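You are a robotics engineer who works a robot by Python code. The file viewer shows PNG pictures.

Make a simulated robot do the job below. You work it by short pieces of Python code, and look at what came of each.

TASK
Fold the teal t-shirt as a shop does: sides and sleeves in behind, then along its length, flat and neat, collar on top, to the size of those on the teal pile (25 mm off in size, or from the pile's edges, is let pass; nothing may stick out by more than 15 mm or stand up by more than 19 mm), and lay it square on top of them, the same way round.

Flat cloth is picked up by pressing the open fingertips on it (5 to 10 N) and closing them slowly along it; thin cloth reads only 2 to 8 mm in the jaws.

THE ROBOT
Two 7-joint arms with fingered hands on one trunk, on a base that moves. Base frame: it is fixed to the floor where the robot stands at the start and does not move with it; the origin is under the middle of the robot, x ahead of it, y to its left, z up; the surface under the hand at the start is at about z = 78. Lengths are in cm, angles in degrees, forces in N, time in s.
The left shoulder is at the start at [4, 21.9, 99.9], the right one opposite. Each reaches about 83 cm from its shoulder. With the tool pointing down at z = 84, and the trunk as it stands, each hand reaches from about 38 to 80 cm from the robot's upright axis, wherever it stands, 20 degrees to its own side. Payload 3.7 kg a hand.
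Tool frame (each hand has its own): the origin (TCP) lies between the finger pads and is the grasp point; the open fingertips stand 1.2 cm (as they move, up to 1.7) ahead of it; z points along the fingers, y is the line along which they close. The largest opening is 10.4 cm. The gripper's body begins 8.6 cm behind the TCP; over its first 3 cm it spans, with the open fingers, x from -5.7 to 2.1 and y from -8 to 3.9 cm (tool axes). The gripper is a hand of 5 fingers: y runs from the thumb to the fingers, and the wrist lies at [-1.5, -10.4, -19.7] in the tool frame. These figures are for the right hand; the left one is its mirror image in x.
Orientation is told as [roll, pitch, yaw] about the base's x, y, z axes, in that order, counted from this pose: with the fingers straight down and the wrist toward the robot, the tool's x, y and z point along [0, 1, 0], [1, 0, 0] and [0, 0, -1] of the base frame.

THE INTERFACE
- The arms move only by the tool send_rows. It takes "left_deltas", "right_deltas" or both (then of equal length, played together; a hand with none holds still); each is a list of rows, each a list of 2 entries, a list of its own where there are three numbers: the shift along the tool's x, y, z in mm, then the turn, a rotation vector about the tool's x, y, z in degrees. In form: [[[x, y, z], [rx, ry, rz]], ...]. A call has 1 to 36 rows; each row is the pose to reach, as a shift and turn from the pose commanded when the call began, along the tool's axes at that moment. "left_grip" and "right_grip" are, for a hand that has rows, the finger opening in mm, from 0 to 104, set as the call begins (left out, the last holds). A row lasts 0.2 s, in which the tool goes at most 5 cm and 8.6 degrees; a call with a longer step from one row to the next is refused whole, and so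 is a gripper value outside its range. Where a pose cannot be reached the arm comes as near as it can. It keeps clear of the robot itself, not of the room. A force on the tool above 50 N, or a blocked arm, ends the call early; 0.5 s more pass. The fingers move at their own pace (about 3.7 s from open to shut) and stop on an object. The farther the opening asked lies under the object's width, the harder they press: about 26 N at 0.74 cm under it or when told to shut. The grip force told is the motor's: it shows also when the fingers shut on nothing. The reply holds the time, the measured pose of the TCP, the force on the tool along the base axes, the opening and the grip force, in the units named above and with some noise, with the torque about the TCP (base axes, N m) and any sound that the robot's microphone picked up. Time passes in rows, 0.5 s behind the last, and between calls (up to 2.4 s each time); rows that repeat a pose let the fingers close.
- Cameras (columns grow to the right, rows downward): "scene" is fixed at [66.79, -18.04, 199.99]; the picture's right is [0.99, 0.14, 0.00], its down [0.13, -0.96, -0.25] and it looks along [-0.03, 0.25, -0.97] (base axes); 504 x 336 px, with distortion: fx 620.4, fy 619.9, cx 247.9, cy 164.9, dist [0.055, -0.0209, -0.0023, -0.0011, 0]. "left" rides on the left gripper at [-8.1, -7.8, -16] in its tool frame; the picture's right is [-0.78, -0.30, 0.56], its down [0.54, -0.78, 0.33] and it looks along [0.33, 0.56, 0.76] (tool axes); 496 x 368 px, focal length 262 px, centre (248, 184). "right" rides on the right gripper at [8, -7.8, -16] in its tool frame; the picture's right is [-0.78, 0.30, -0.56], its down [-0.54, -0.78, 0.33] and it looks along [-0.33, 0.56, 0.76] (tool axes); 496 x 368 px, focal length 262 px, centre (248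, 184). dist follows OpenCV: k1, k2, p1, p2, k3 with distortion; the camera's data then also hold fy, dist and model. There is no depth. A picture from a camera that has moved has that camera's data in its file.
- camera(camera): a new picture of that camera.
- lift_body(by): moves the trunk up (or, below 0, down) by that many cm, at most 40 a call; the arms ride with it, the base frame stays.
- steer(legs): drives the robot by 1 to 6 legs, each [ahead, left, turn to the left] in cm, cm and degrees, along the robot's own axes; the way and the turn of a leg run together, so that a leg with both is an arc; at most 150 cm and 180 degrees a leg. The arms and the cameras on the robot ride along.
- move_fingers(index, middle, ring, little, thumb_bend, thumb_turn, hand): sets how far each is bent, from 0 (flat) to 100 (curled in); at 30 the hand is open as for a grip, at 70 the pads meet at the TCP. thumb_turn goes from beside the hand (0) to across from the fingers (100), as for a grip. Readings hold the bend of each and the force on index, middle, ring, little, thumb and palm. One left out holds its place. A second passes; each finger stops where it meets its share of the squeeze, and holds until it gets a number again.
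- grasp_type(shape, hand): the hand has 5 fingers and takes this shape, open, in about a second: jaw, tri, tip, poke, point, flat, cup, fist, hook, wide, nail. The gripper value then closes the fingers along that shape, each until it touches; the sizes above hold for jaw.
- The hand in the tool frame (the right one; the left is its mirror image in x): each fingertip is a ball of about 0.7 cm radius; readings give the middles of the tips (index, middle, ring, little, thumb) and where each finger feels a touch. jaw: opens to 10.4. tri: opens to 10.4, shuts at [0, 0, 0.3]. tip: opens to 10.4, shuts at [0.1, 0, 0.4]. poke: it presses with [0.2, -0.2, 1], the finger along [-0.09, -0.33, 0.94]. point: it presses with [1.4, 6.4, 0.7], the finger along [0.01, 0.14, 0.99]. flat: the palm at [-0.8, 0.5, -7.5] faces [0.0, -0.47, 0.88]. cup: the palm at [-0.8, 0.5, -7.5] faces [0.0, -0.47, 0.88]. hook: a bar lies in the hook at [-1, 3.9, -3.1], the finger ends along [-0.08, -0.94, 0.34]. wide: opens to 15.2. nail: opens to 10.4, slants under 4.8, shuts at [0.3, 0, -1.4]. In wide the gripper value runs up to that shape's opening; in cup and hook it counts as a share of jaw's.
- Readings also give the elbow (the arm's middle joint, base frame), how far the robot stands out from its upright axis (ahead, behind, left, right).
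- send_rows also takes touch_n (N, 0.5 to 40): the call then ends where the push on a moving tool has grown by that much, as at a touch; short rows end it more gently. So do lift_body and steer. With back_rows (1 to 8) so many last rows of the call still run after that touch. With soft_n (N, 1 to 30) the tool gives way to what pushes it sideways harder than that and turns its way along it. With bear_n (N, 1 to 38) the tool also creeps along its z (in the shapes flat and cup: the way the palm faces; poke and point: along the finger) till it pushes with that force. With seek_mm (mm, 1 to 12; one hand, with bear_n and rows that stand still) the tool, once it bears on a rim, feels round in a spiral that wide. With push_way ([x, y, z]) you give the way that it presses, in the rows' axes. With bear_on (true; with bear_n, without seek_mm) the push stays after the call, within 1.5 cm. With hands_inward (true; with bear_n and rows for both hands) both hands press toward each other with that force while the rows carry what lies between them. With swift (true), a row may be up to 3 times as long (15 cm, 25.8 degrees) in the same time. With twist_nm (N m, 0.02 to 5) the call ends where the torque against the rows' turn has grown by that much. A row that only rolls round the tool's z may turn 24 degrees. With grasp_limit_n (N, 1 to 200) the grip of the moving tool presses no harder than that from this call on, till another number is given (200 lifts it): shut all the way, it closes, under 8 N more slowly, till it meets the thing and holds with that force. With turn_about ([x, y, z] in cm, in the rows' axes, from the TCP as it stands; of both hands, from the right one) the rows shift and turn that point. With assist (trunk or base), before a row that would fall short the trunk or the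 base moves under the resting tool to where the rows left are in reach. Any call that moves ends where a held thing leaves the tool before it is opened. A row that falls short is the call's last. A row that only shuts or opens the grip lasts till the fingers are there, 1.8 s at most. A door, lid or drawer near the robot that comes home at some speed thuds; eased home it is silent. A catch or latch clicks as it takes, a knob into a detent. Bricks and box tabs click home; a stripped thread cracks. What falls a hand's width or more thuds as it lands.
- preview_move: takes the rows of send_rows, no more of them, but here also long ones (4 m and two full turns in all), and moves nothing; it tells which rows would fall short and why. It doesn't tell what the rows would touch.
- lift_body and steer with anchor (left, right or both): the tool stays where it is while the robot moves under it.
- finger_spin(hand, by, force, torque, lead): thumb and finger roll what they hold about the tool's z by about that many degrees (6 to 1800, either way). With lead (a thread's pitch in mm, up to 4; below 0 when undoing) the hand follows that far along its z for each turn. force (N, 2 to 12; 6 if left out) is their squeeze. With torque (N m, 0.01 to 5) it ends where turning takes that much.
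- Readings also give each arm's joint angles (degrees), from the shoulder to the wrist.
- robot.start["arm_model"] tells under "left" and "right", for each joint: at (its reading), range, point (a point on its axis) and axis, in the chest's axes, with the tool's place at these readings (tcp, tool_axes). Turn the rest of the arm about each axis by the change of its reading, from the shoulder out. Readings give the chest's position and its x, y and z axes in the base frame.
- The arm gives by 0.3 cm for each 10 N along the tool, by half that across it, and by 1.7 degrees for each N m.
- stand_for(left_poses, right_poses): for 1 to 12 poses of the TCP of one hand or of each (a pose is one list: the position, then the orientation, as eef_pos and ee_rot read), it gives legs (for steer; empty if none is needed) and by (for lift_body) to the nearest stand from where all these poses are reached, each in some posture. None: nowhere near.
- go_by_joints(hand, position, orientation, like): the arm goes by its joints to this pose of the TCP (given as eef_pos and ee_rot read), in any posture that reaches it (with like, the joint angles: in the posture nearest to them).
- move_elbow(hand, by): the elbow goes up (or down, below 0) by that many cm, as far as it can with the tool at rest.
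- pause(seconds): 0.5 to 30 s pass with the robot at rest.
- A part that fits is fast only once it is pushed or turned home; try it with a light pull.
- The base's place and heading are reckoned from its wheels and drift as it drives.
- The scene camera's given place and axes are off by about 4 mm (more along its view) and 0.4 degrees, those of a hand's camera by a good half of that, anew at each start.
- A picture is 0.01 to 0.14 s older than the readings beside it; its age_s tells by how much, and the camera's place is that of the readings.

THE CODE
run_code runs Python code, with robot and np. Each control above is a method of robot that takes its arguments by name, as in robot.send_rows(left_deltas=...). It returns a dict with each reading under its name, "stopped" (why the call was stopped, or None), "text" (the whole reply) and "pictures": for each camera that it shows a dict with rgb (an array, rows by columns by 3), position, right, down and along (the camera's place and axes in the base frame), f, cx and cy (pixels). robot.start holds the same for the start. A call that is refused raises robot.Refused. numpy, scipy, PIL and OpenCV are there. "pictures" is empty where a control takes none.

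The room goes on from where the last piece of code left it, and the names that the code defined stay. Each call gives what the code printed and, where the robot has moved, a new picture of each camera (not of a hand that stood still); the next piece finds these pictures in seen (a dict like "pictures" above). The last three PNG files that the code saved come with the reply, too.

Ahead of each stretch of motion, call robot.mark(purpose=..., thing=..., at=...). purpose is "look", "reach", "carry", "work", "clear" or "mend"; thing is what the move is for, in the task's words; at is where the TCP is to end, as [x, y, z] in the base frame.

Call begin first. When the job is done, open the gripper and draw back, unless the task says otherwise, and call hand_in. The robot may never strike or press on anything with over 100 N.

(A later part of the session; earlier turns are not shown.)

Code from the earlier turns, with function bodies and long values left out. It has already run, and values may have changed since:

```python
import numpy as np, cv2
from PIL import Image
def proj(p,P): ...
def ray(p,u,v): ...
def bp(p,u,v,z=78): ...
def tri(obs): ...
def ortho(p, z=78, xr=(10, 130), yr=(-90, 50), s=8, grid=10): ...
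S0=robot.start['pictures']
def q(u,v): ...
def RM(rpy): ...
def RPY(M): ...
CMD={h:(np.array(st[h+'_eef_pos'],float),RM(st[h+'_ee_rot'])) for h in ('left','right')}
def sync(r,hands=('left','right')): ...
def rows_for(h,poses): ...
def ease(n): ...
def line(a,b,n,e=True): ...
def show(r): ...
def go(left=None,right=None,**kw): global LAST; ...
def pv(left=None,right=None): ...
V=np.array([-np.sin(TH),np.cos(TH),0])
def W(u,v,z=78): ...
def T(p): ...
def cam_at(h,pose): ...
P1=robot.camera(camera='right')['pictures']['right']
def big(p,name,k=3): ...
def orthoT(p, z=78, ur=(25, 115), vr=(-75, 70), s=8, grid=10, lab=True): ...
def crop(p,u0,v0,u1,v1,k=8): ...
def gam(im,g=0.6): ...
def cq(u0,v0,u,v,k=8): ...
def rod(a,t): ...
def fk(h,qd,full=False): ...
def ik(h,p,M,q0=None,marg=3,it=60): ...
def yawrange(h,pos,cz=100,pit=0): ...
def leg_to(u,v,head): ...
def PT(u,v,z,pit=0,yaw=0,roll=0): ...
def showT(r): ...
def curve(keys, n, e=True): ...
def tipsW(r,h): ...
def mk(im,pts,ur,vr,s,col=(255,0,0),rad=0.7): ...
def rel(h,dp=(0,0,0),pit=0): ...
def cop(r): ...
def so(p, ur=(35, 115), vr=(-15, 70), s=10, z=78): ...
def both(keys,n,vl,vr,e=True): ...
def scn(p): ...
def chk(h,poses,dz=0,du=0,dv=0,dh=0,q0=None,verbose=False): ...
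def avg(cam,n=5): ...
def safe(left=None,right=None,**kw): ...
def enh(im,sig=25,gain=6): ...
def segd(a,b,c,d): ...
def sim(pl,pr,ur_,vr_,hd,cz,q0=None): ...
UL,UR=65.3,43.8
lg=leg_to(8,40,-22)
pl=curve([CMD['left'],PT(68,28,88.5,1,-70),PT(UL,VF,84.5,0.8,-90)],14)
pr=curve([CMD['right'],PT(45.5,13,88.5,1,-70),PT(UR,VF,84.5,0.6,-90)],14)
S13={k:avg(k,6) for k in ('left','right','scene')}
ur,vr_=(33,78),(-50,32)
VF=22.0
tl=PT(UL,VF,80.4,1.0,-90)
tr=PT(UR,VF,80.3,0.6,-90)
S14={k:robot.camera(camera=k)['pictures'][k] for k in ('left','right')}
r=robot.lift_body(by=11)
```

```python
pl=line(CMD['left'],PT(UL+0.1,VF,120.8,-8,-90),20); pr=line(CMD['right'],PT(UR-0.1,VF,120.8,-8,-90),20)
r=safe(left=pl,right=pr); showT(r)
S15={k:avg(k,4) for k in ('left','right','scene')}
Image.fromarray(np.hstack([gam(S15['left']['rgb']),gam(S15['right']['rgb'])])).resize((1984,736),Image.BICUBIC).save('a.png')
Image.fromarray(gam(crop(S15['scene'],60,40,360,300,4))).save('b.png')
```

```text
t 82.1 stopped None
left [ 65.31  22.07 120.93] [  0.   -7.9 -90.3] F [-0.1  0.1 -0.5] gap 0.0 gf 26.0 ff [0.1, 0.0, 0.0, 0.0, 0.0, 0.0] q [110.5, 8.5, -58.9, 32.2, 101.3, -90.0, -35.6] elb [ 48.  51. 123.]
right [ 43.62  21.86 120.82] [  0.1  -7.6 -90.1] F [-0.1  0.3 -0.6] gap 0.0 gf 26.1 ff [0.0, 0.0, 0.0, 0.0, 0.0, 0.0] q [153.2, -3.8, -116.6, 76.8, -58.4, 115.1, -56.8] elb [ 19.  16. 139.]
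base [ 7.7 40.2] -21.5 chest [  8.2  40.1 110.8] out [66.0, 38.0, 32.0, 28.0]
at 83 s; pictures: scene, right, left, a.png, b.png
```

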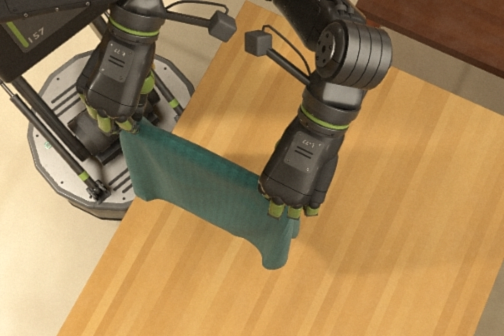

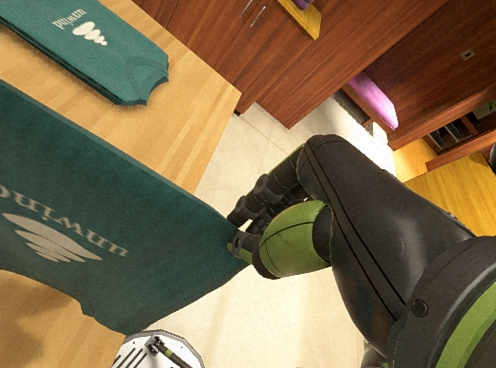

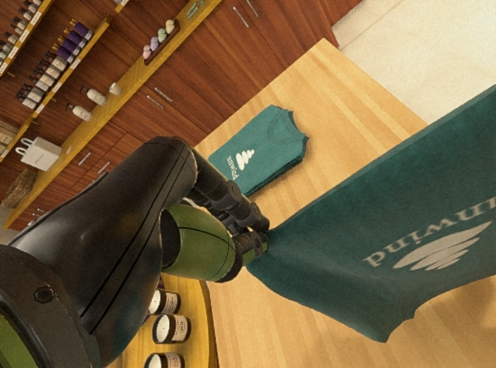

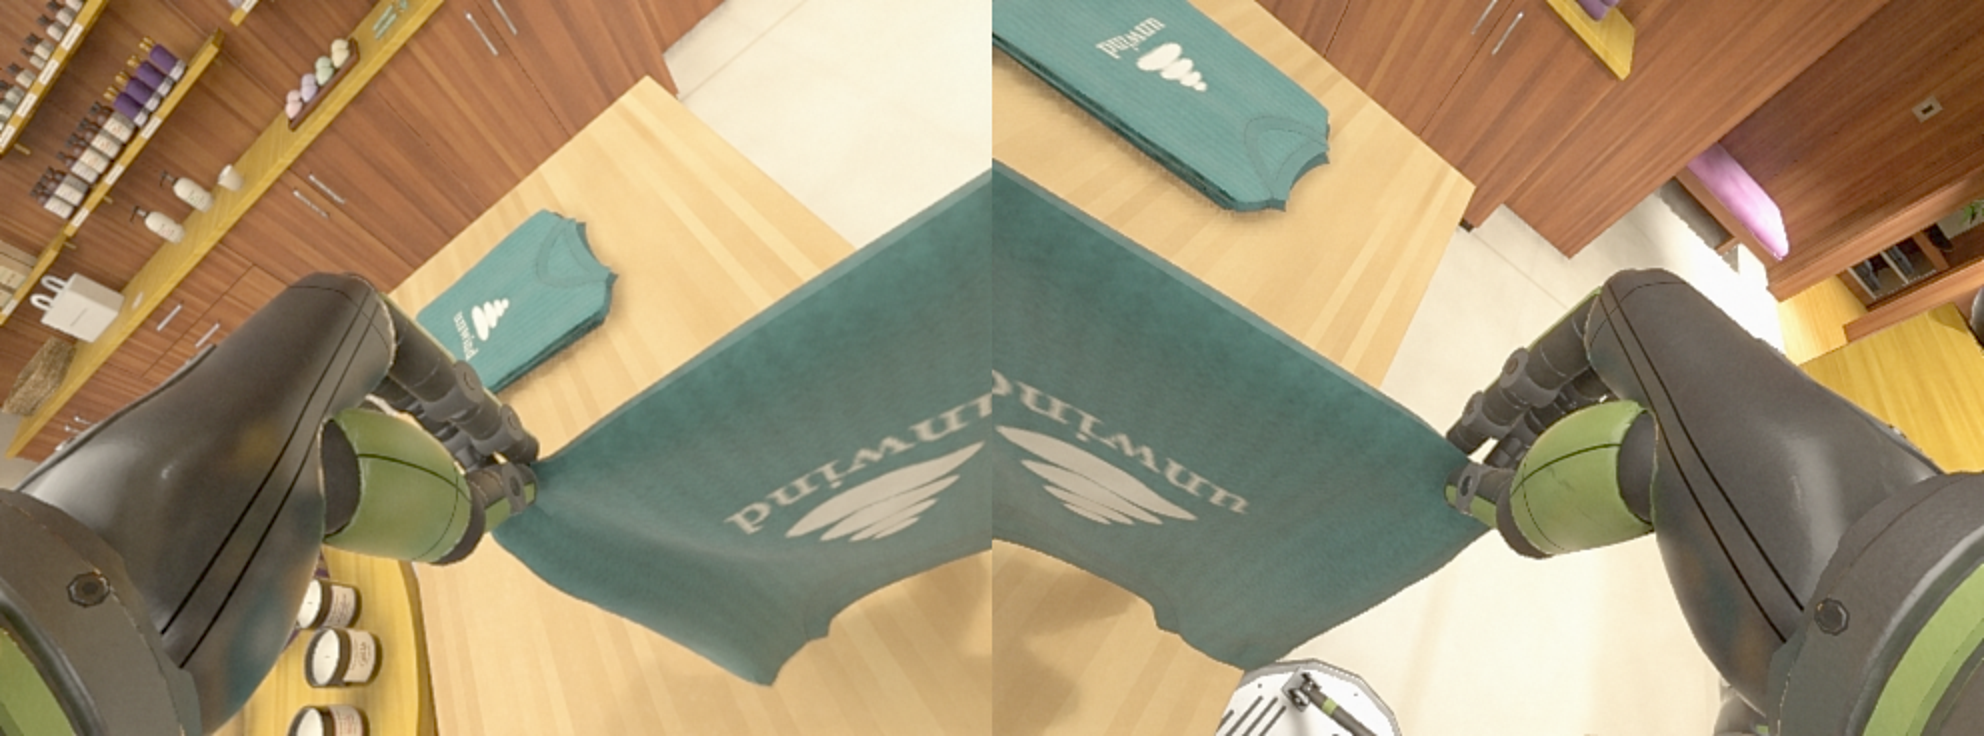

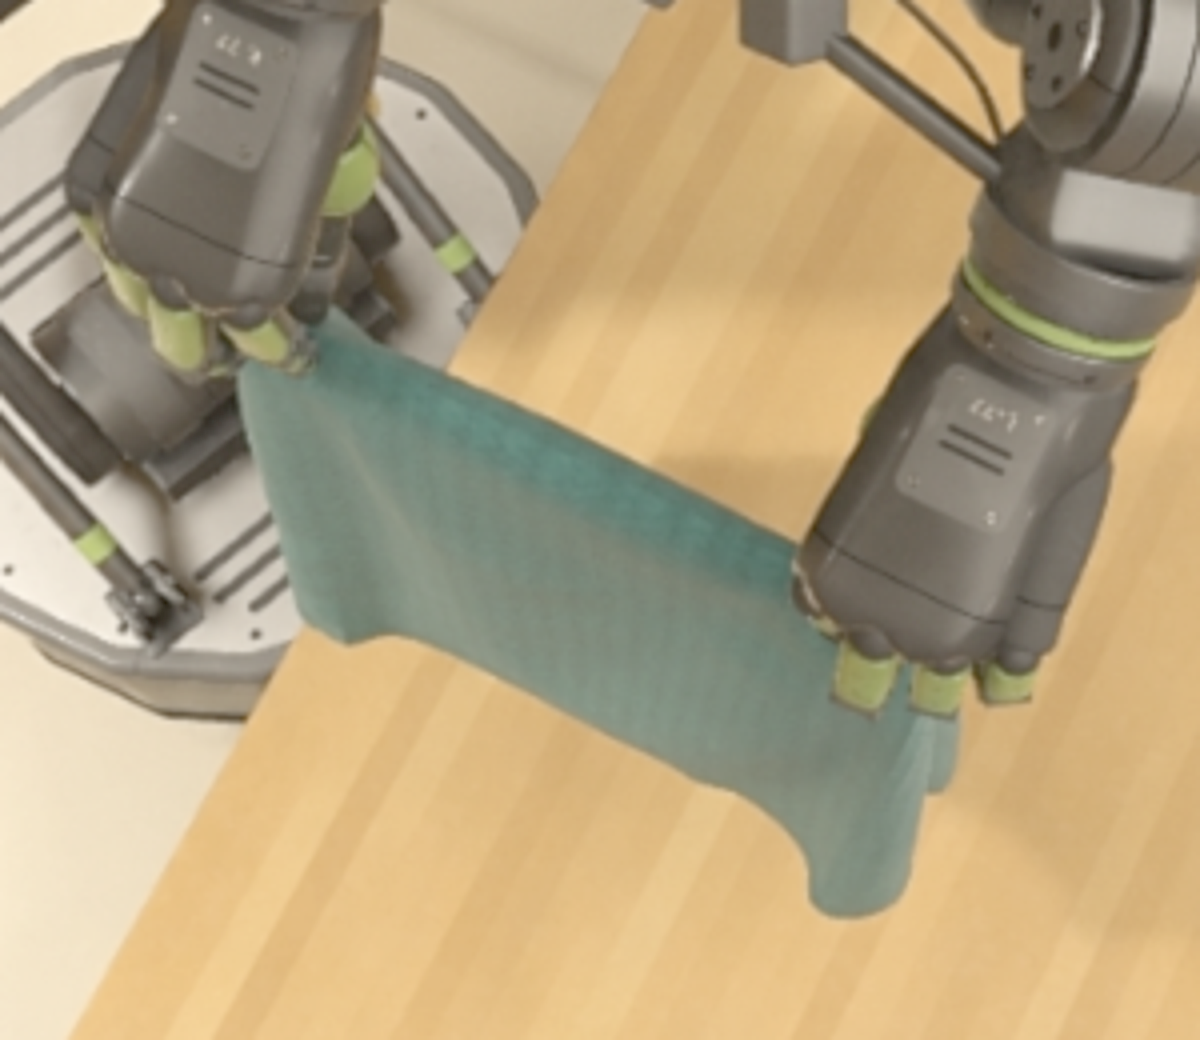

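```python
def on_v(p,uv,v):
    d=ray(p,*uv); t=(v-p['position']@V)/(d@V); return T(p['position']+t*d).round(1)
for v in (21,22.5,24): print(v,'collar tip',on_v(S15['left'],(414,318),v),'shoulder',on_v(S15['left'],(386,342),v),on_v(S15['right'],(128,334),v))
sp=scn(S15['scene']); print('hem mid',[T(bp(sp,205,222,z)).round(1) for z in (86,88)],'flare',[T(bp(sp,272,269,z)).round(1) for z in (86,88)],T(bp(sp,147,201,87)).round(1))
HW=10.85
def pair(u,v,z,pit,yaw):
    c,s=np.cos(np.radians(yaw)),np.sin(np.radians(yaw))
    return PT(u-s*HW,v+c*HW,z,pit,yaw),PT(u+s*HW,v-c*HW,z,pit,yaw)
def pairpath(keys,n):
    from scipy.interpolate import PchipInterpolator
    K=np.array(keys,float); d=np.linalg.norm(np.diff(K[:,:3],axis=0),axis=1)+0.25*np.abs(np.diff(K[:,4]))+1e-6
    s=np.r_[0,np.cumsum(d)]; s/=s[-1]; f=PchipInterpolator(s,K)
    ps=[pair(*f(t)) for t in np.clip(ease(n),0,1)]
    return [p[0] for p in ps],[p[1] for p in ps]
BU,BV,BH=25,-26,-5
def relpos(u,v,bu,bv,bh):
    c,s=np.cos(np.radians(bh)),np.sin(np.radians(bh)); return np.array([c*(u-bu)+s*(v-bv),-s*(u-bu)+c*(v-bv)])
xy=relpos(57,-32.75,BU,BV,BH); c,s=np.cos(np.radians(-21.5)),np.sin(np.radians(-21.5))
tu,tv=8.1+c*xy[0]-s*xy[1],40.1+s*xy[0]+c*xy[1]; print(xy,tu,tv)
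pl,pr=pairpath([(54.5,22,120.8,-8,-90),(tu,tv,120.8,-12,-21.5-BH)],24)
o,qs,G=sim(pl,pr,8.1,40.1,-21.5,110.8); print(o.max(0).round(1),o.min(0).round(1),qs)
pv(left=pl,right=pr)
lay=[(57,-32.75,120.8,-12,0),(59,-32.75,114,-10,0),(68,-32.75,109,-6,0),(84,-32.75,96,-2,0),(97,-32.75,85,0,0)]
a,b=pairpath(lay,24)
for cz in (110.8,):
    o,q2,G=sim(a,b,BU,BV,BH,cz,dict(qs)); print(cz,o[:,:2].max(1).round(1),o.min(0).round(1),q2)
```

```text
21 collar tip [66.  21.  40.9] shoulder [83.2 21.   5.2] [29.1 21.  39.6]
22.5 collar tip [64.8 22.5 53.8] shoulder [79.7 22.5 22.9] [32.2 22.5 52.9]
24 collar tip [63.6 24.  66.7] shoulder [76.2 24.  40.7] [35.3 24.  66.2]
hem mid [array([54., 19., 86.]), array([54.3, 18.7, 88. ])] flare [array([68.9, 16.8, 86. ]), array([68.9, 16.6, 88. ])] [42.7 17.5 87. ]
[32.4665316  -3.93533044] 36.8651279390307 24.539475759114175
[ 0.   0.  21.7 14.9 32.8 12. ] [ 0.   0.  20.  13.2  1.   1. ] {'left': array([ 132.16890997,   26.80812138,  -66.82670151,  121.00209777,
         95.63719613, -114.        ,   97.30998282]), 'right': array([ 157.99875316,   50.43488177,  -99.03982403,  125.72230443,
        -75.70595003,   84.12072061, -109.28076167])}
every row is in reach
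left fingertips at the last pose, as now bent (base frame): [[49.1, 19.3, 120.4], [50.1, 20.8, 120.5], [50.8, 22.4, 120.8], [51.6, 23.7, 122.1], [48.5, 20.6, 120.4]]
right fingertips at the last pose, as now bent (base frame): [[37.3, 2.4, 120.5], [36.2, 0.9, 120.5], [34.8, 0.0, 120.7], [33.8, -1.1, 122.0], [35.5, 2.8, 120.3]]
110.8 [0. 0. 0. 0. 0. 0. 0. 0. 0. 0. 0. 0. 0. 0. 0. 0. 0. 0. 0. 0. 0. 0. 0. 0.] [ 0.   0.  21.7 14.9  1.7 10.7] {'left': array([ 84.64793715,   9.31911821, -92.54185474,  42.0975474 ,
        62.54663541, -56.1366869 ,  47.42733404]), 'right': array([  89.00086318,    5.42298516, -110.7661444 ,   29.66006143,
        -87.29317181,   44.35847959, -154.73537291])}
at 83 s; pictures: scene
```

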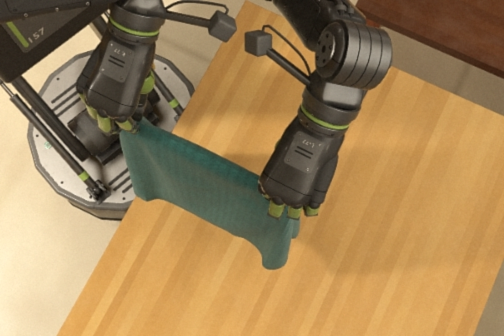

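```python
robot.mark(purpose='carry',thing='folded teal t-shirt, to the teal pile',at=W(97,-43.6,85).round(1).tolist())
r=safe(left=pl,right=pr); showT(r)
S16={k:avg(k,3) for k in ('left','right','scene')}
Image.fromarray(gam(crop(S16['scene'],0,40,260,300,4))).save('b.png')
print(leg_to(BU,BV,BH))
```

```text
t 88.6 stopped None
left [ 39.84  35.   120.92] [  0.  -12.  -16.8] F [ 0.6 -0.4 -0.4] gap 0.0 gf 26.1 ff [0.0, 0.0, 0.1, 0.1, 0.1, 0.0] q [143.9, 30.3, -78.8, 121.3, 101.1, -103.0, 95.5] elb [ 40.  66. 134.]
right [ 33.66  14.03 120.82] [  0.  -12.1 -16.8] F [-0.3  0.6 -0.7] gap 0.0 gf 26.2 ff [0.0, 0.0, 0.1, 0.1, 0.1, 0.0] q [151.3, 50.8, -90.7, 125.8, -77.7, 89.0, -107.8] elb [  5.  -7. 130.]
base [ 7.7 40.2] -21.5 chest [  8.   40.  110.8] out [37.0, 38.0, 43.0, 52.0]
[32.1, -60.6, 16.5]
at 89 s; pictures: scene, right, left, b.png
```

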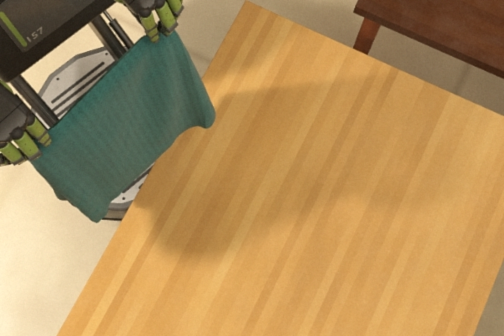

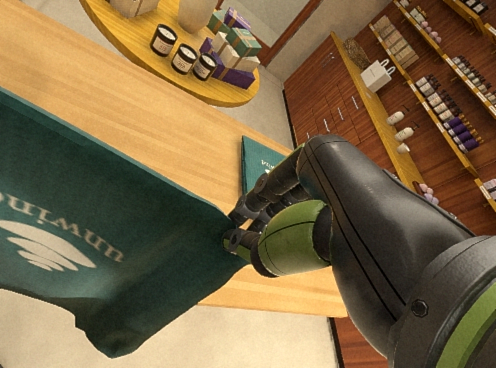

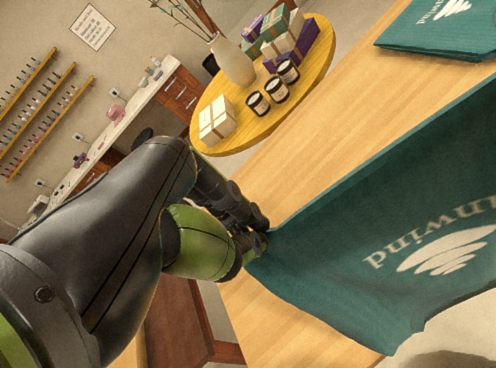

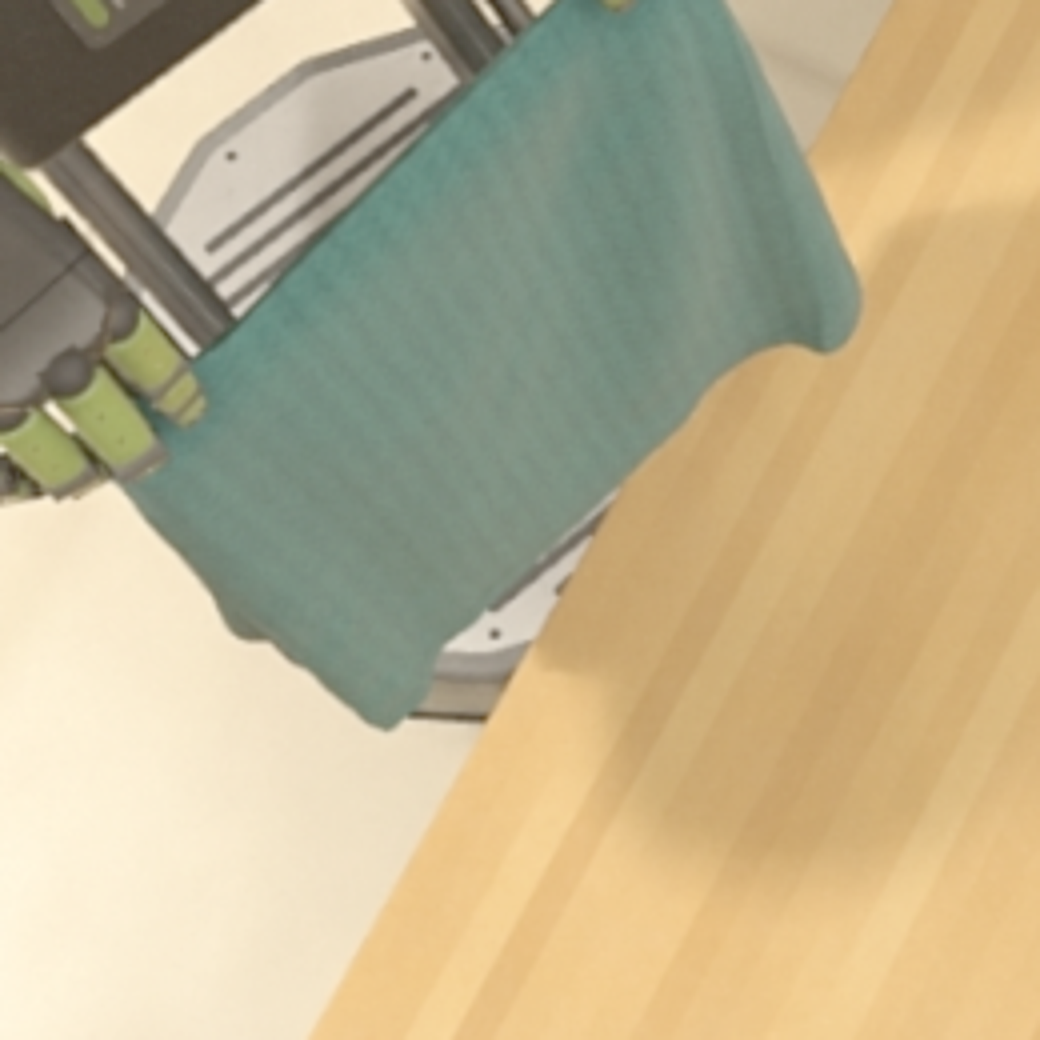

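```python
r=robot.steer(legs=[leg_to(BU,BV,BH)]); LAST=r; sync(r); showT(r); print([l for l in r['text'].split('\n') if ':' not in l or 'sound' in l or 'bump' in l])
r=robot.pause(seconds=1.0)
S17={k:avg(k,5) for k in ('left','right')}
ur,vr_=(30,115),(-70,0)
Image.fromarray(np.hstack([gam(orthoT(S17[h],ur=ur,vr=vr_,s=11,z=80.7,grid=5)) for h in ('left','right')])).save('a.png')
```

```text
t 93.3 stopped None
left [ 56.39 -22.1  120.9 ] [  0.  -12.   -0.9] F [ 0.6  0.  -0.6] gap 0.0 gf 25.8 ff [0.0, 0.0, 0.0, 0.1, 0.0, 0.0] q [143.9, 30.3, -78.8, 121.2, 101.1, -103.0, 95.5] elb [ 48.   8. 134.]
right [ 56.21 -43.93 120.87] [  0.  -12.1  -0.8] F [-0.6  0.8 -0.8] gap 0.0 gf 26.1 ff [0.0, 0.0, 0.0, 0.1, 0.1, 0.0] q [151.3, 50.7, -90.7, 125.8, -77.7, 89.0, -107.8] elb [ 34. -72. 130.]
base [ 24.4 -26.1] -5.6 chest [ 24.4 -26.  110.8] out [37.0, 38.0, 43.0, 51.0]
[]
at 95 s; pictures: scene, right, left, a.png
```

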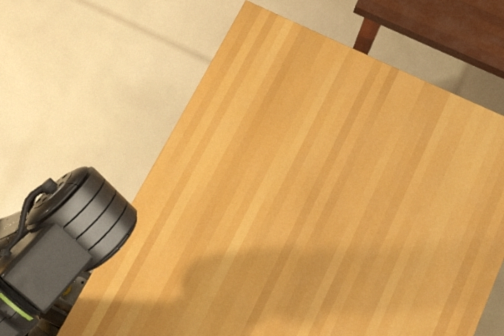

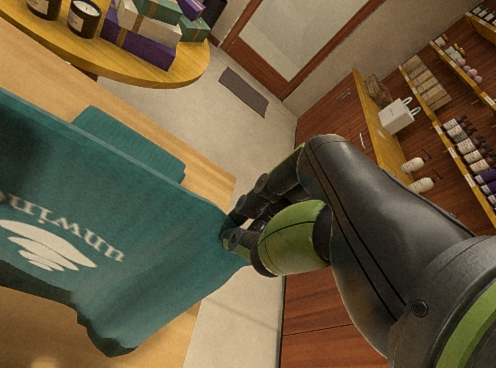

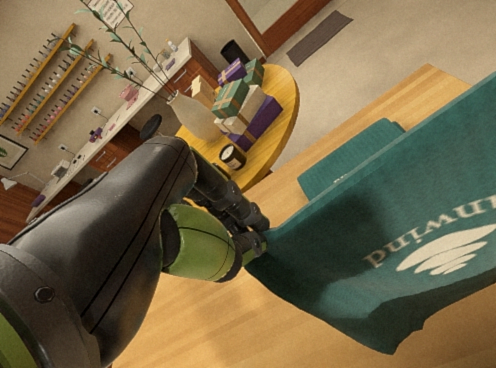

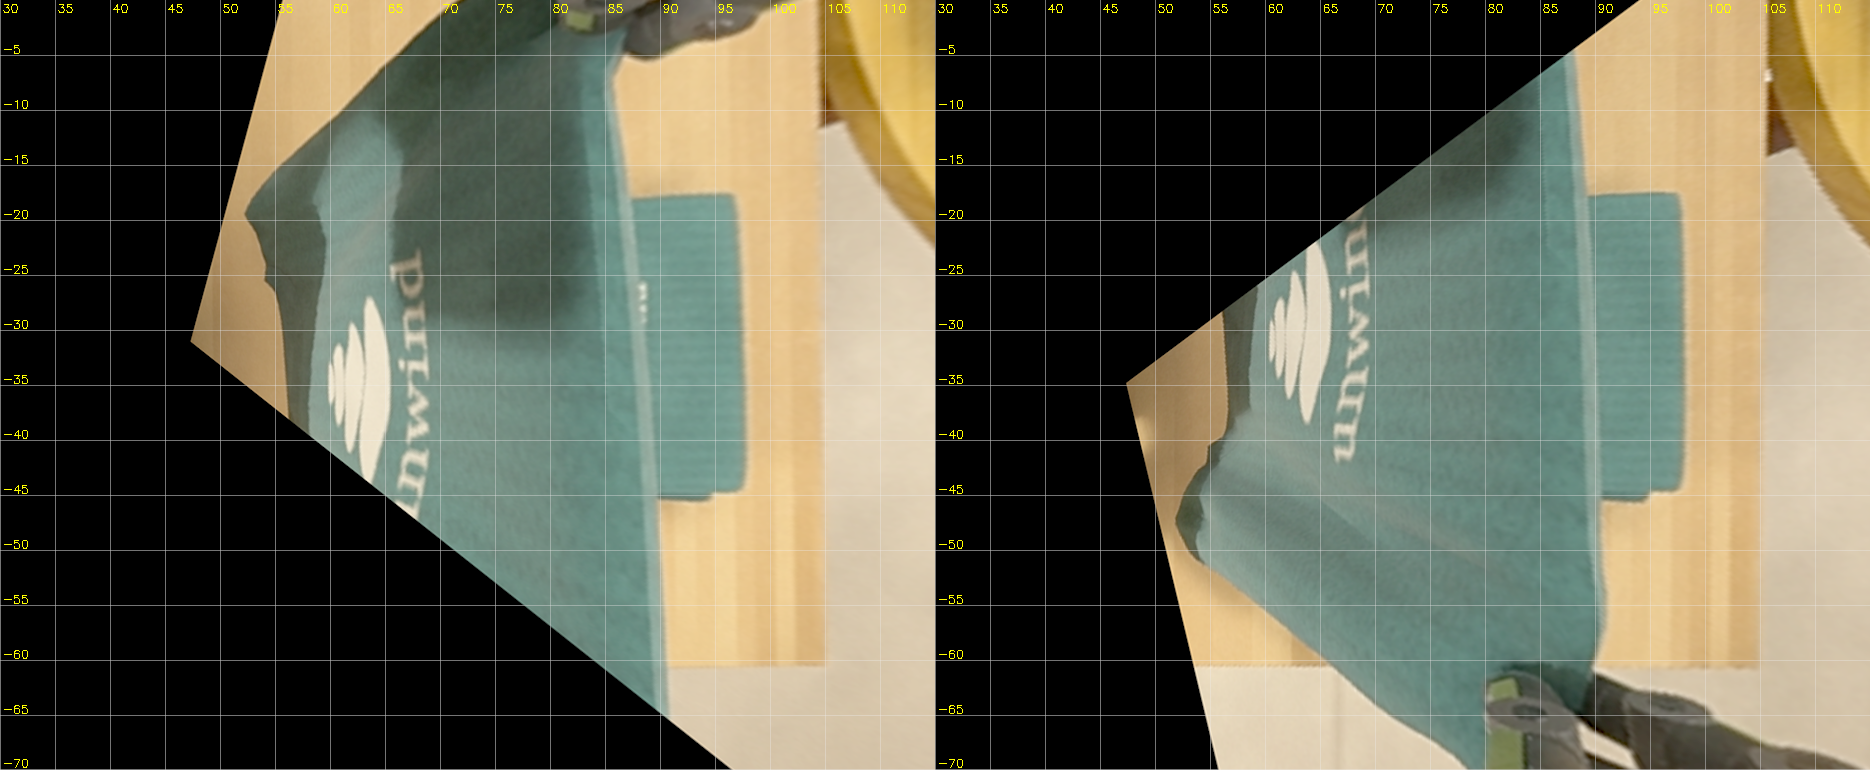

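```python
VC=-31.5
bc=T(LAST['chest position']); bh=LAST['robot x, y, heading'][2]+19
for pe in (0,4,7):
  lay=[(56.4,-33.0,115.9,-12,-0.8),(60,-32.2,112.6,-11,-0.3),(66,VC,109.5,-8,0),(78,VC,101,-3,0),(89,VC,91.5,pe*0.6,0),(96.9,VC,84.3,pe,0)]
  a,b=pairpath(lay,24)
  for cz in (110.8,105.8):
    o,q2,G=sim(a,b,bc[0],bc[1],bh,cz); print(pe,cz,o[:,:2].max(1).round(1)[[0,1,2,-4,-3,-2,-1]],o.min(0).round(1),q2['left'][3].round(0),q2['right'][3].round(0))
```

```text
0 110.8 [0. 0. 0. 0. 0. 0. 0.] [ 0.   0.  21.7 14.9 13.   9.3] 42.0 18.0
0 105.8 [0. 0. 0. 0. 0. 0. 0.] [ 0.   0.  21.7 14.9 13.  12.8] 44.0 23.0
4 110.8 [0.  0.  0.  0.  0.  0.1 1.5] [ 0.   0.  21.7 14.6 13.   2.1] 33.0 13.0
4 105.8 [0.  0.  0.  0.  0.  0.  0.6] [ 0.   0.  21.7 14.9 13.   1.8] 35.0 8.0
7 110.8 [0.  0.  0.  0.  0.  1.6 2.1] [ 0.   0.  21.7 14.6 13.   5.5] 22.0 18.0
7 105.8 [0.  0.  0.  0.  0.  0.9 1.9] [ 0.   0.  21.7 14.9 13.   3.5] 26.0 18.0
at 95 s; pictures: none, as the robot has not moved
```

```python
lay=[(56.3,-33.0,120.9,-12,-0.85),(56.9,-32.4,115.6,-12,-0.5),(60.2,-31.8,112.6,-11,-0.2),(66,VC,109.5,-9,0),(77,VC,101.8,-6,0),(84,VC,96,-4,0)]
pl,pr=pairpath(lay,26)
r=safe(left=pl,right=pr); showT(r)
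S18={k:avg(k,5) for k in ('left','right')}
ur,vr_=(55,115),(-65,-5)
Image.fromarray(np.hstack([gam(orthoT(S18[h],ur=ur,vr=vr_,s=15,z=80.7,grid=5)) for h in ('left','right')])).save('a.png')
```

```text
t 100.7 stopped None
left [ 84.13 -20.73  95.96] [-0.3 -4.2 -0.1] F [ 0.3 -0.1 -0.2] gap 0.0 gf 25.8 ff [0.0, 0.1, 0.0, 0.0, 0.0, 0.0] q [106.3, 30.6, -104.9, 95.4, 62.8, -69.4, 78.1] elb [ 59.   7. 118.]
right [ 84.1  -42.39  95.9 ] [ 0.  -4.3  0. ] F [-0.9  0.2 -0.3] gap 0.0 gf 25.8 ff [0.1, 0.0, 0.0, 0.0, 0.0, 0.1] q [109.6, 29.3, -111.3, 89.8, -110.3, 56.0, -114.8] elb [ 52. -65. 120.]
base [ 24.4 -26.1] -5.6 chest [ 24.7 -26.1 110.9] out [65.0, 37.0, 43.0, 43.0]
at 104 s; pictures: scene, right, left, a.png
```

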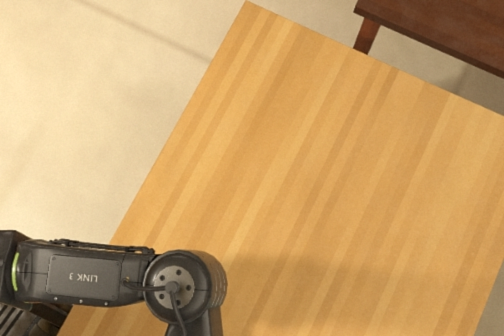

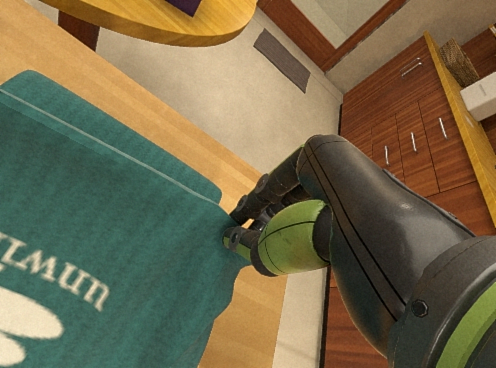

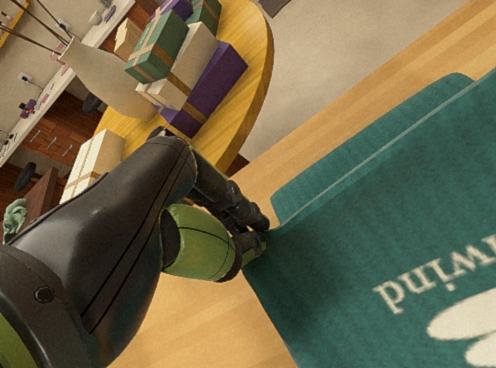

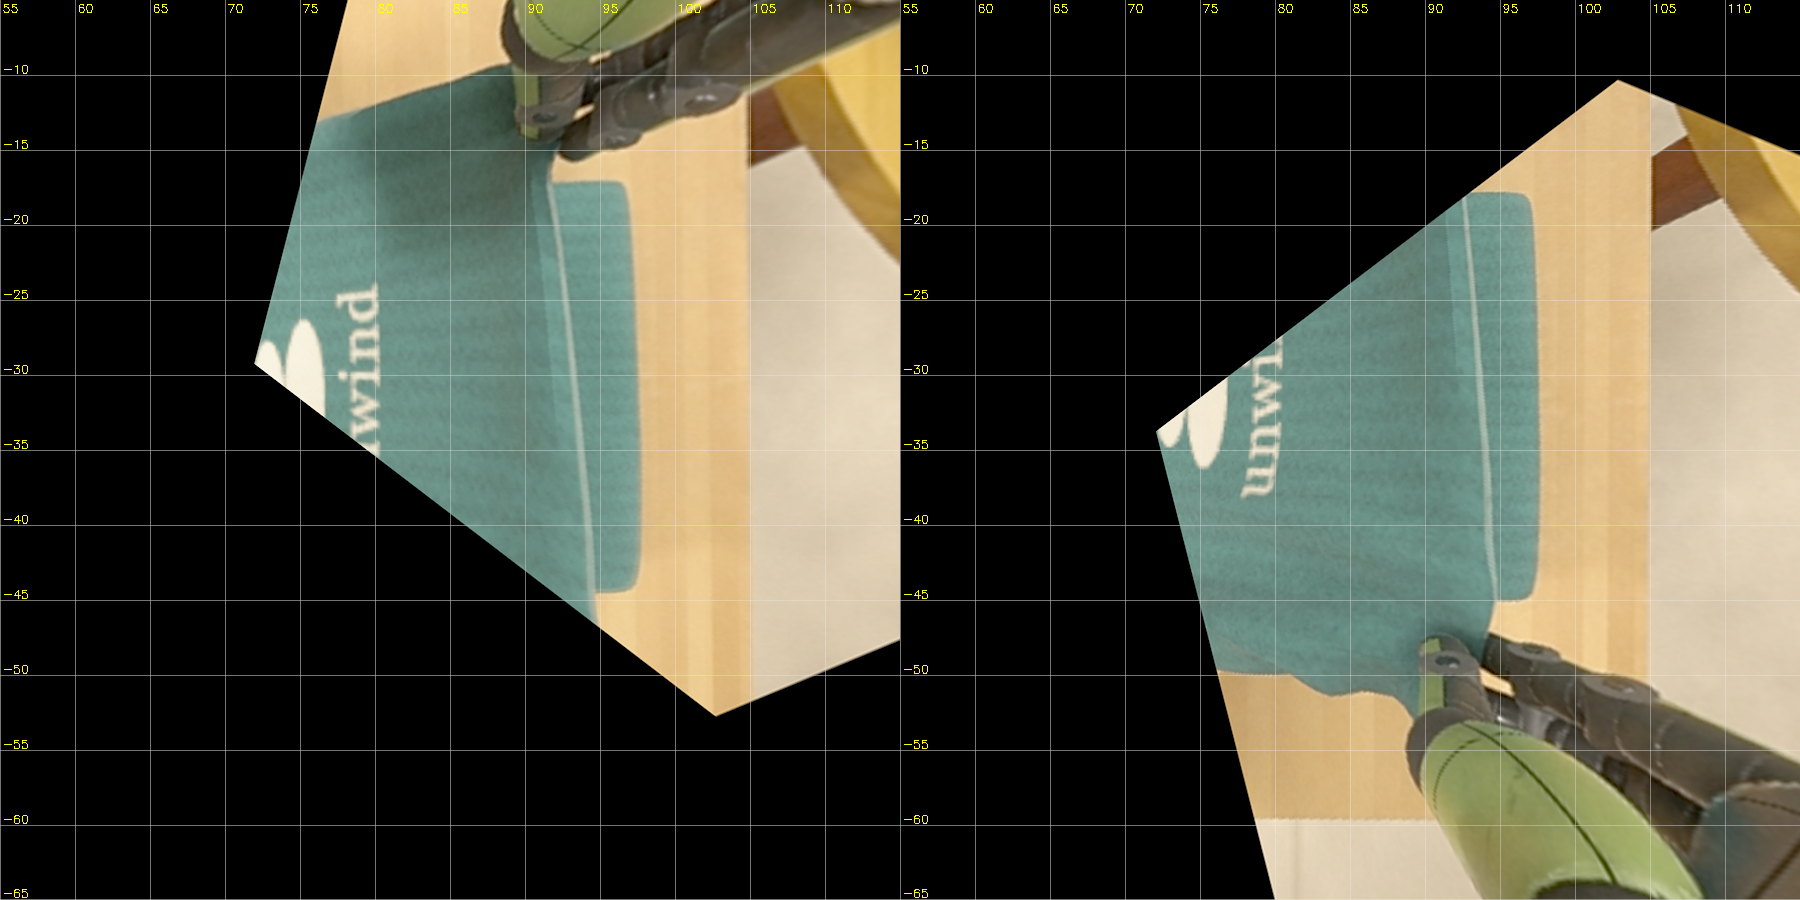

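```python
VC=-31.3
pl,pr=pairpath([(84,-31.5,96,-4,0),(90,VC,90.6,-3.5,0),(96.7,VC,84.2,-3,0)],11)
r=safe(left=pl,right=pr); showT(r)
S19={k:avg(k,4) for k in ('left','right')}
ur,vr_=(75,115),(-55,-10)
Image.fromarray(np.hstack([gam(orthoT(S19[h],ur=ur,vr=vr_,s=20,z=82,grid=5)) for h in ('left','right')])).save('a.png')
```

```text
t 106.2 stopped None
left [ 96.78 -20.46  84.26] [ 0.  -3.1  0.3] F [-0.4  0.2  1.6] gap 0.0 gf 26.0 ff [0.0, 0.1, 0.0, 0.1, 0.0, 0.0] q [89.2, 14.5, -105.8, 50.9, 65.8, -50.0, 57.2] elb [ 62.  -2. 110.]
right [ 96.86 -42.19  84.24] [-0.1 -3.2  0.1] F [-2.   0.7  1.6] gap 0.0 gf 25.9 ff [0.1, 0.0, 0.0, 0.0, 0.1, 0.1] q [87.7, 5.8, -106.7, 34.4, -98.3, 42.3, -147.1] elb [ 58. -53. 109.]
base [ 24.4 -26.1] -5.6 chest [ 24.7 -26.1 110.7] out [78.0, 38.0, 35.0, 30.0]
at 110 s; pictures: scene, right, left, a.png
```

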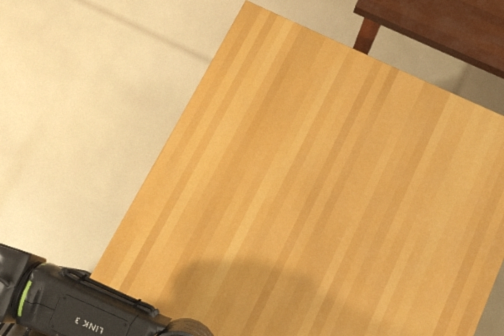

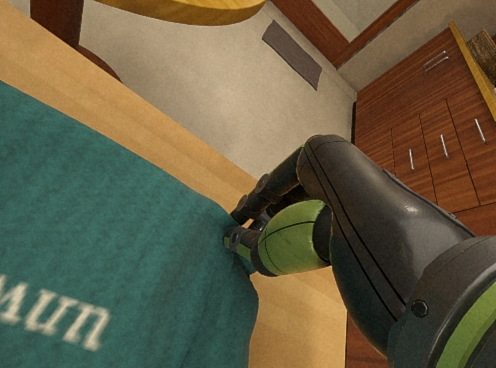

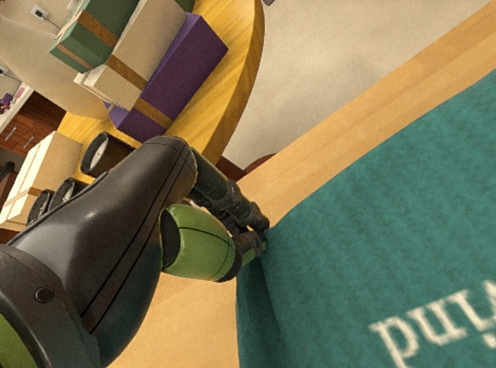

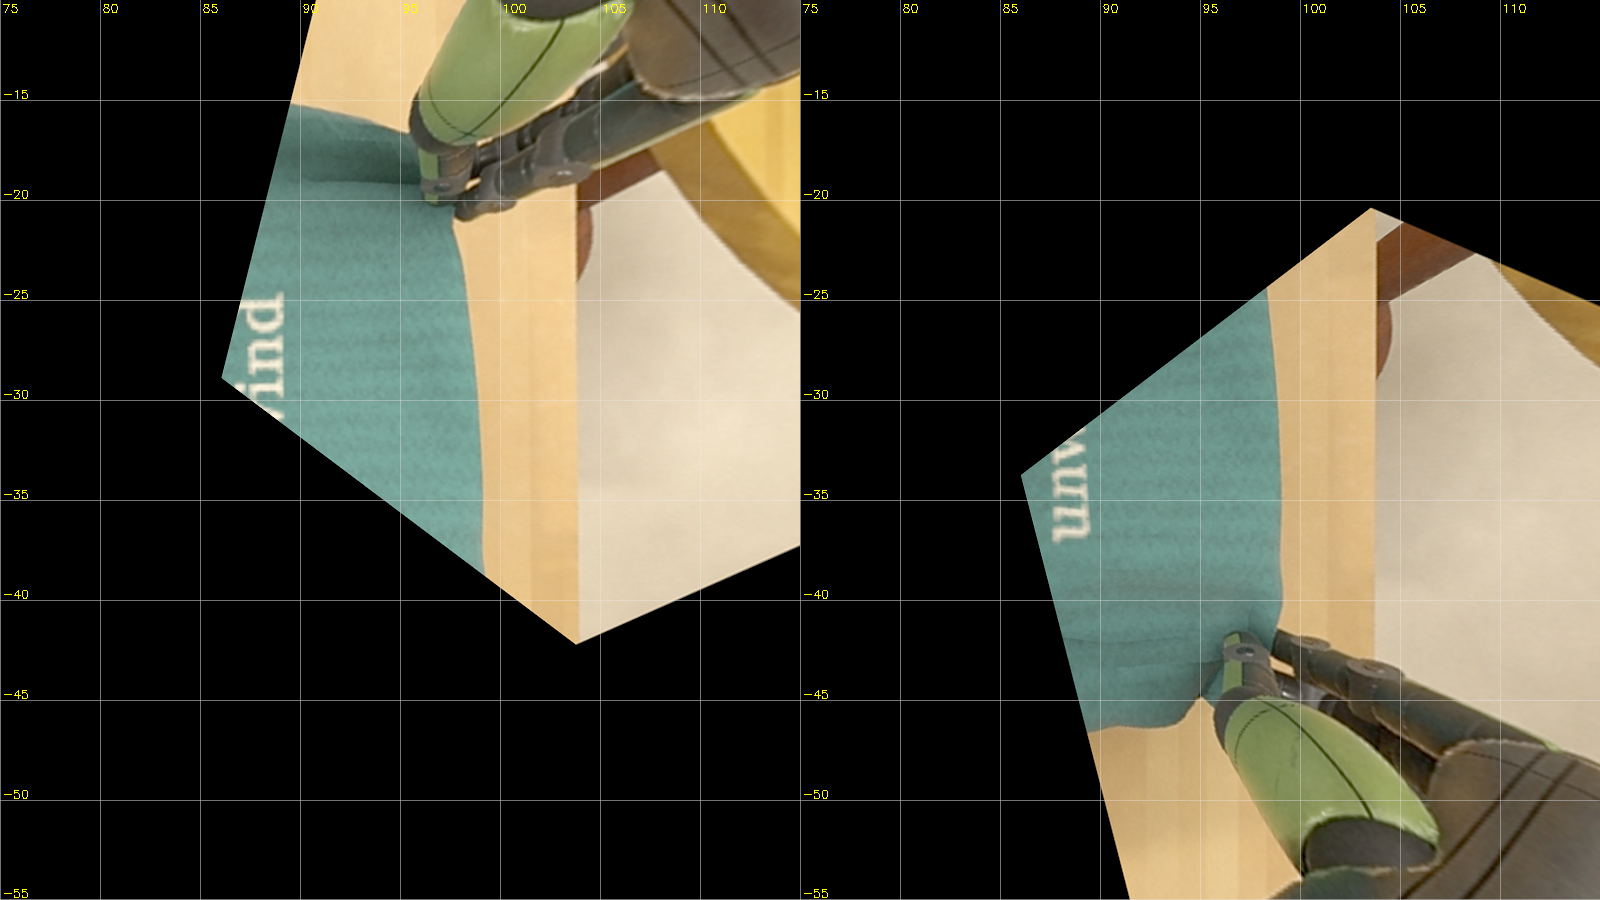

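```python
box=[W(62,-17.5,82),W(97.5,-17.5,82),W(97.5,-45.3,82),W(62,-45.3,82)]
ims=[]
for (u,dv,z,pit,yw) in ((58,25,100,0,15),(60,24,104,0,10),(56,26,96,-5,15),(60,26,100,5,20)):
    row=[]
    for h,sg in (('left',1),('right',-1)):
        pose=PT(u,VC+sg*dv,z,pit,-sg*yw); c=cam_at(h,pose); im=S0[h]['rgb'].copy()
        cv2.polylines(im,[proj(c,box).astype(np.int32)],True,(255,0,0),2); row.append(im)
        print(h,chk(h,line(CMD[h],pose,8))[0][-1],end=' ')
    ims.append(np.vstack(row))
Image.fromarray(np.hstack(ims)).save('a.png')
```

```text
left 2.2 right 0.0 left 0.0 right 0.0 left 5.5 right 0.1 left 0.0 right 0.0
at 110 s; pictures: a.png
```

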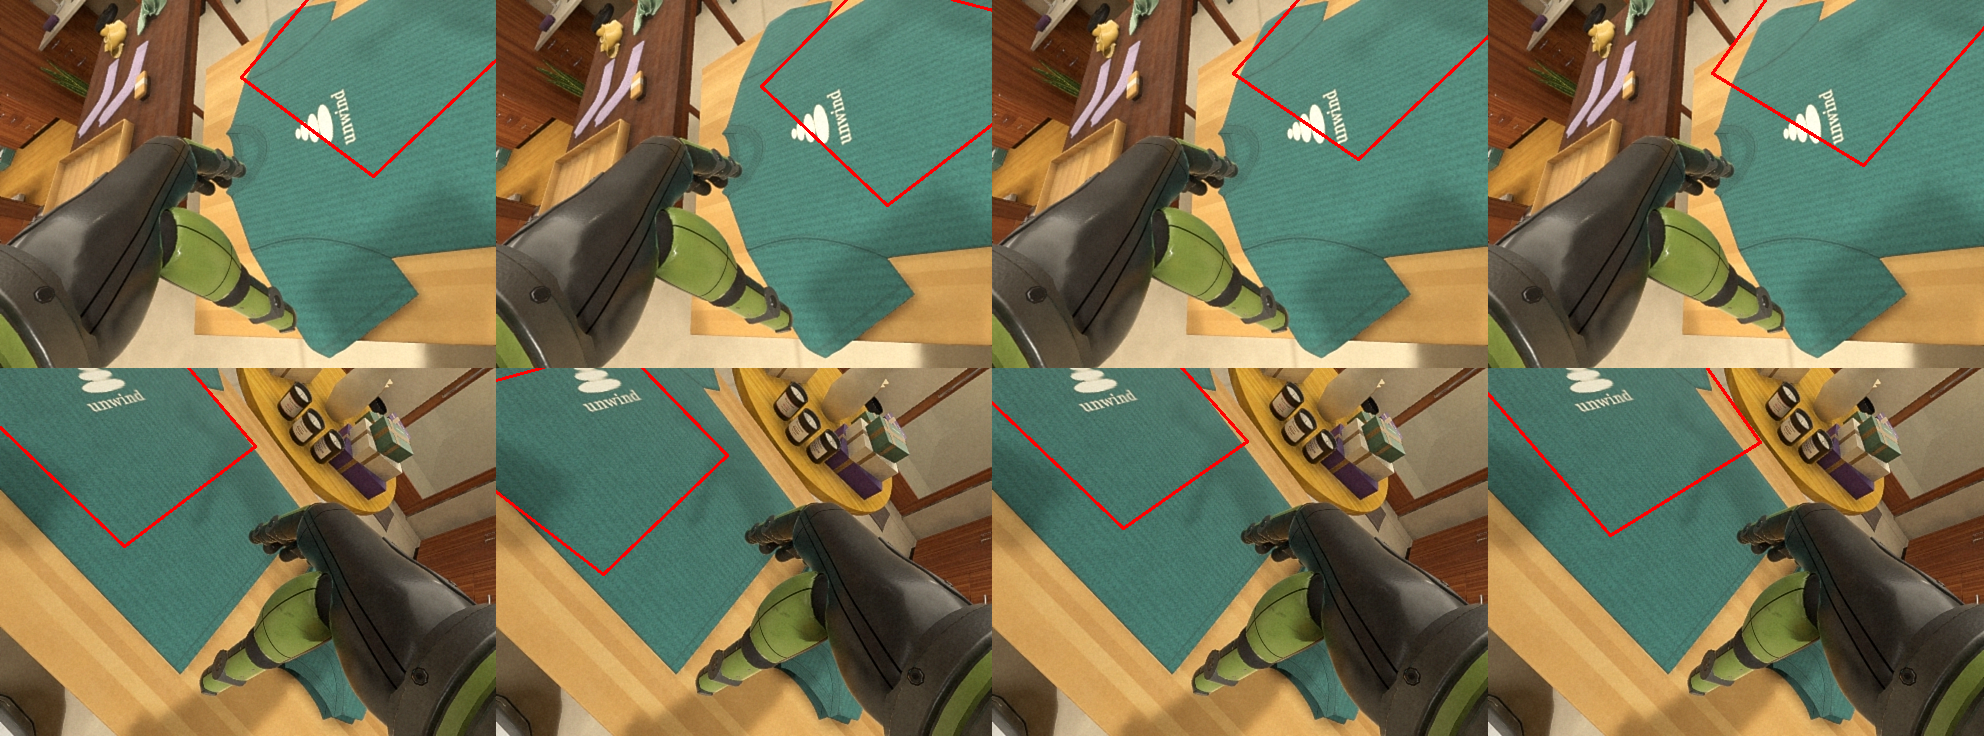

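```python
fin={h:PT(63,VC+sg*27,103,0,-sg*34) for h,sg in (('left',1),('right',-1))}
for h in fin: print(h,proj(cam_at(h,fin[h]),box).round(0).tolist(),chk(h,line(CMD[h],fin[h],8))[0][-1])
P={}
for h,sg in (('left',1),('right',-1)):
    P[h]=[CMD[h]]*4+curve([CMD[h],PT(96.9,VC+sg*11.2,87,-5,0),PT(95,VC+sg*13,92,-7,-sg*2),PT(80,VC+sg*22,100,-4,-sg*18),fin[h]],20)
robot.mark(purpose='clear',thing='folded teal t-shirt',at=fin['right'][0].round(1).tolist())
r=safe(left=P['left'],right=P['right'],left_grip=26,right_grip=26); showT(r)
S20={k:avg(k,8) for k in ('left','right')}
ur,vr_=(52,106),(-56,-6)
Image.fromarray(np.hstack([gam(orthoT(S20[h],ur=ur,vr=vr_,s=18,z=82,grid=5)) for h in ('left','right')])).save('a.png')
Image.fromarray(gam(crop(S20['left'],200,0,496,260,5))).save('b.png'); Image.fromarray(gam(crop(S20['right'],0,0,296,260,5))).save('c.png')
```

```text
left [[390.0, 179.0], [225.0, 126.0], [284.0, 18.0], [483.0, 1.0]] 0.0
right [[14.0, 3.0], [213.0, 19.0], [272.0, 127.0], [107.0, 180.0]] 1.5
right hand would fall short: row 22, 23, 24 (row 22: joint 7 at its end (1 is at the shoulder); short by 0.9 cm and 2.0 degrees; another posture of the arm reaches the last pose; with assist the robot looks for a place from which the rows are in reach)
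left fingertips at the last pose, as now bent (base frame): [[57.9, -25.4, 102.4], [59.3, -24.2, 102.6], [60.4, -22.9, 102.8], [61.8, -22.2, 104.1], [57.8, -24.1, 102.6]]
right fingertips at the last pose, as now bent (base frame): [[41.2, -75.0, 102.3], [41.2, -76.8, 102.4], [41.3, -78.4, 102.8], [41.8, -79.9, 104.1], [39.7, -75.6, 102.6]]
Traceback (most recent call last):
  File "code51", line 8, in <module>
    r=safe(left=P['left'],right=P['right'],left_grip=26,right_grip=26); showT(r)
  File "code25", line 7, in safe
    if 'fall short' in t: print(t); raise SystemExit('not run')
                                    ^^^^^^^^^^^^^^^^^^^^^^^^^^^
SystemExit: not run
at 111 s; pictures: scene
```

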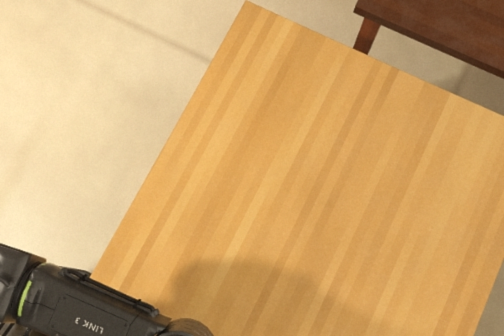

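```python
fin['right']=PT(61,VC-22,105,2,23); print(proj(cam_at('right',fin['right']),box).round(0).tolist())
P['right']=[CMD['right']]*4+curve([CMD['right'],PT(96.9,VC-11.2,87,-5,0),PT(95,VC-13,92,-7,1),PT(80,VC-19,101,-4,11),fin['right']],20)
robot.mark(purpose='clear',thing='folded teal t-shirt',at=fin['right'][0].round(1).tolist())
r=safe(left=P['left'],right=P['right'],left_grip=26,right_grip=26); showT(r)
S20={k:avg(k,8) for k in ('left','right')}
ur,vr_=(52,106),(-56,-6)
Image.fromarray(np.hstack([gam(orthoT(S20[h],ur=ur,vr=vr_,s=18,z=82,grid=5)) for h in ('left','right')])).save('a.png')
Image.fromarray(gam(crop(S20['left'],200,0,496,260,5))).save('b.png'); Image.fromarray(gam(crop(S20['right'],0,0,296,260,5))).save('c.png')
```

```text
[[-8.0, 42.0], [191.0, 12.0], [266.0, 119.0], [128.0, 210.0]]
t 118.5 stopped None
left [ 63.06  -4.27 103.  ] [  0.   -0.1 -34.1] F [ 0.8  0.4 -0.1] gap 2.64 gf 0.1 ff [0.0, 0.0, 0.0, 0.0, 0.0, 0.1] q [119.2, 82.1, -93.0, 132.5, 95.6, -72.2, 25.1] elb [ 39.  26. 114.]
right [ 61.1  -53.32 105.  ] [-0.1  1.9 22.9] F [-0.3  0.1 -0.2] gap 2.6 gf 0.1 ff [0.1, 0.0, 0.0, 0.0, 0.0, 0.1] q [128.8, 72.3, -103.0, 125.4, -81.9, 71.1, -153.2] elb [ 32. -79. 118.]
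base [ 24.4 -26.1] -5.6 chest [ 24.5 -26.1 110.9] out [46.0, 38.0, 60.0, 58.0]
at 119 s; pictures: scene, right, left, a.png, b.png, c.png
```

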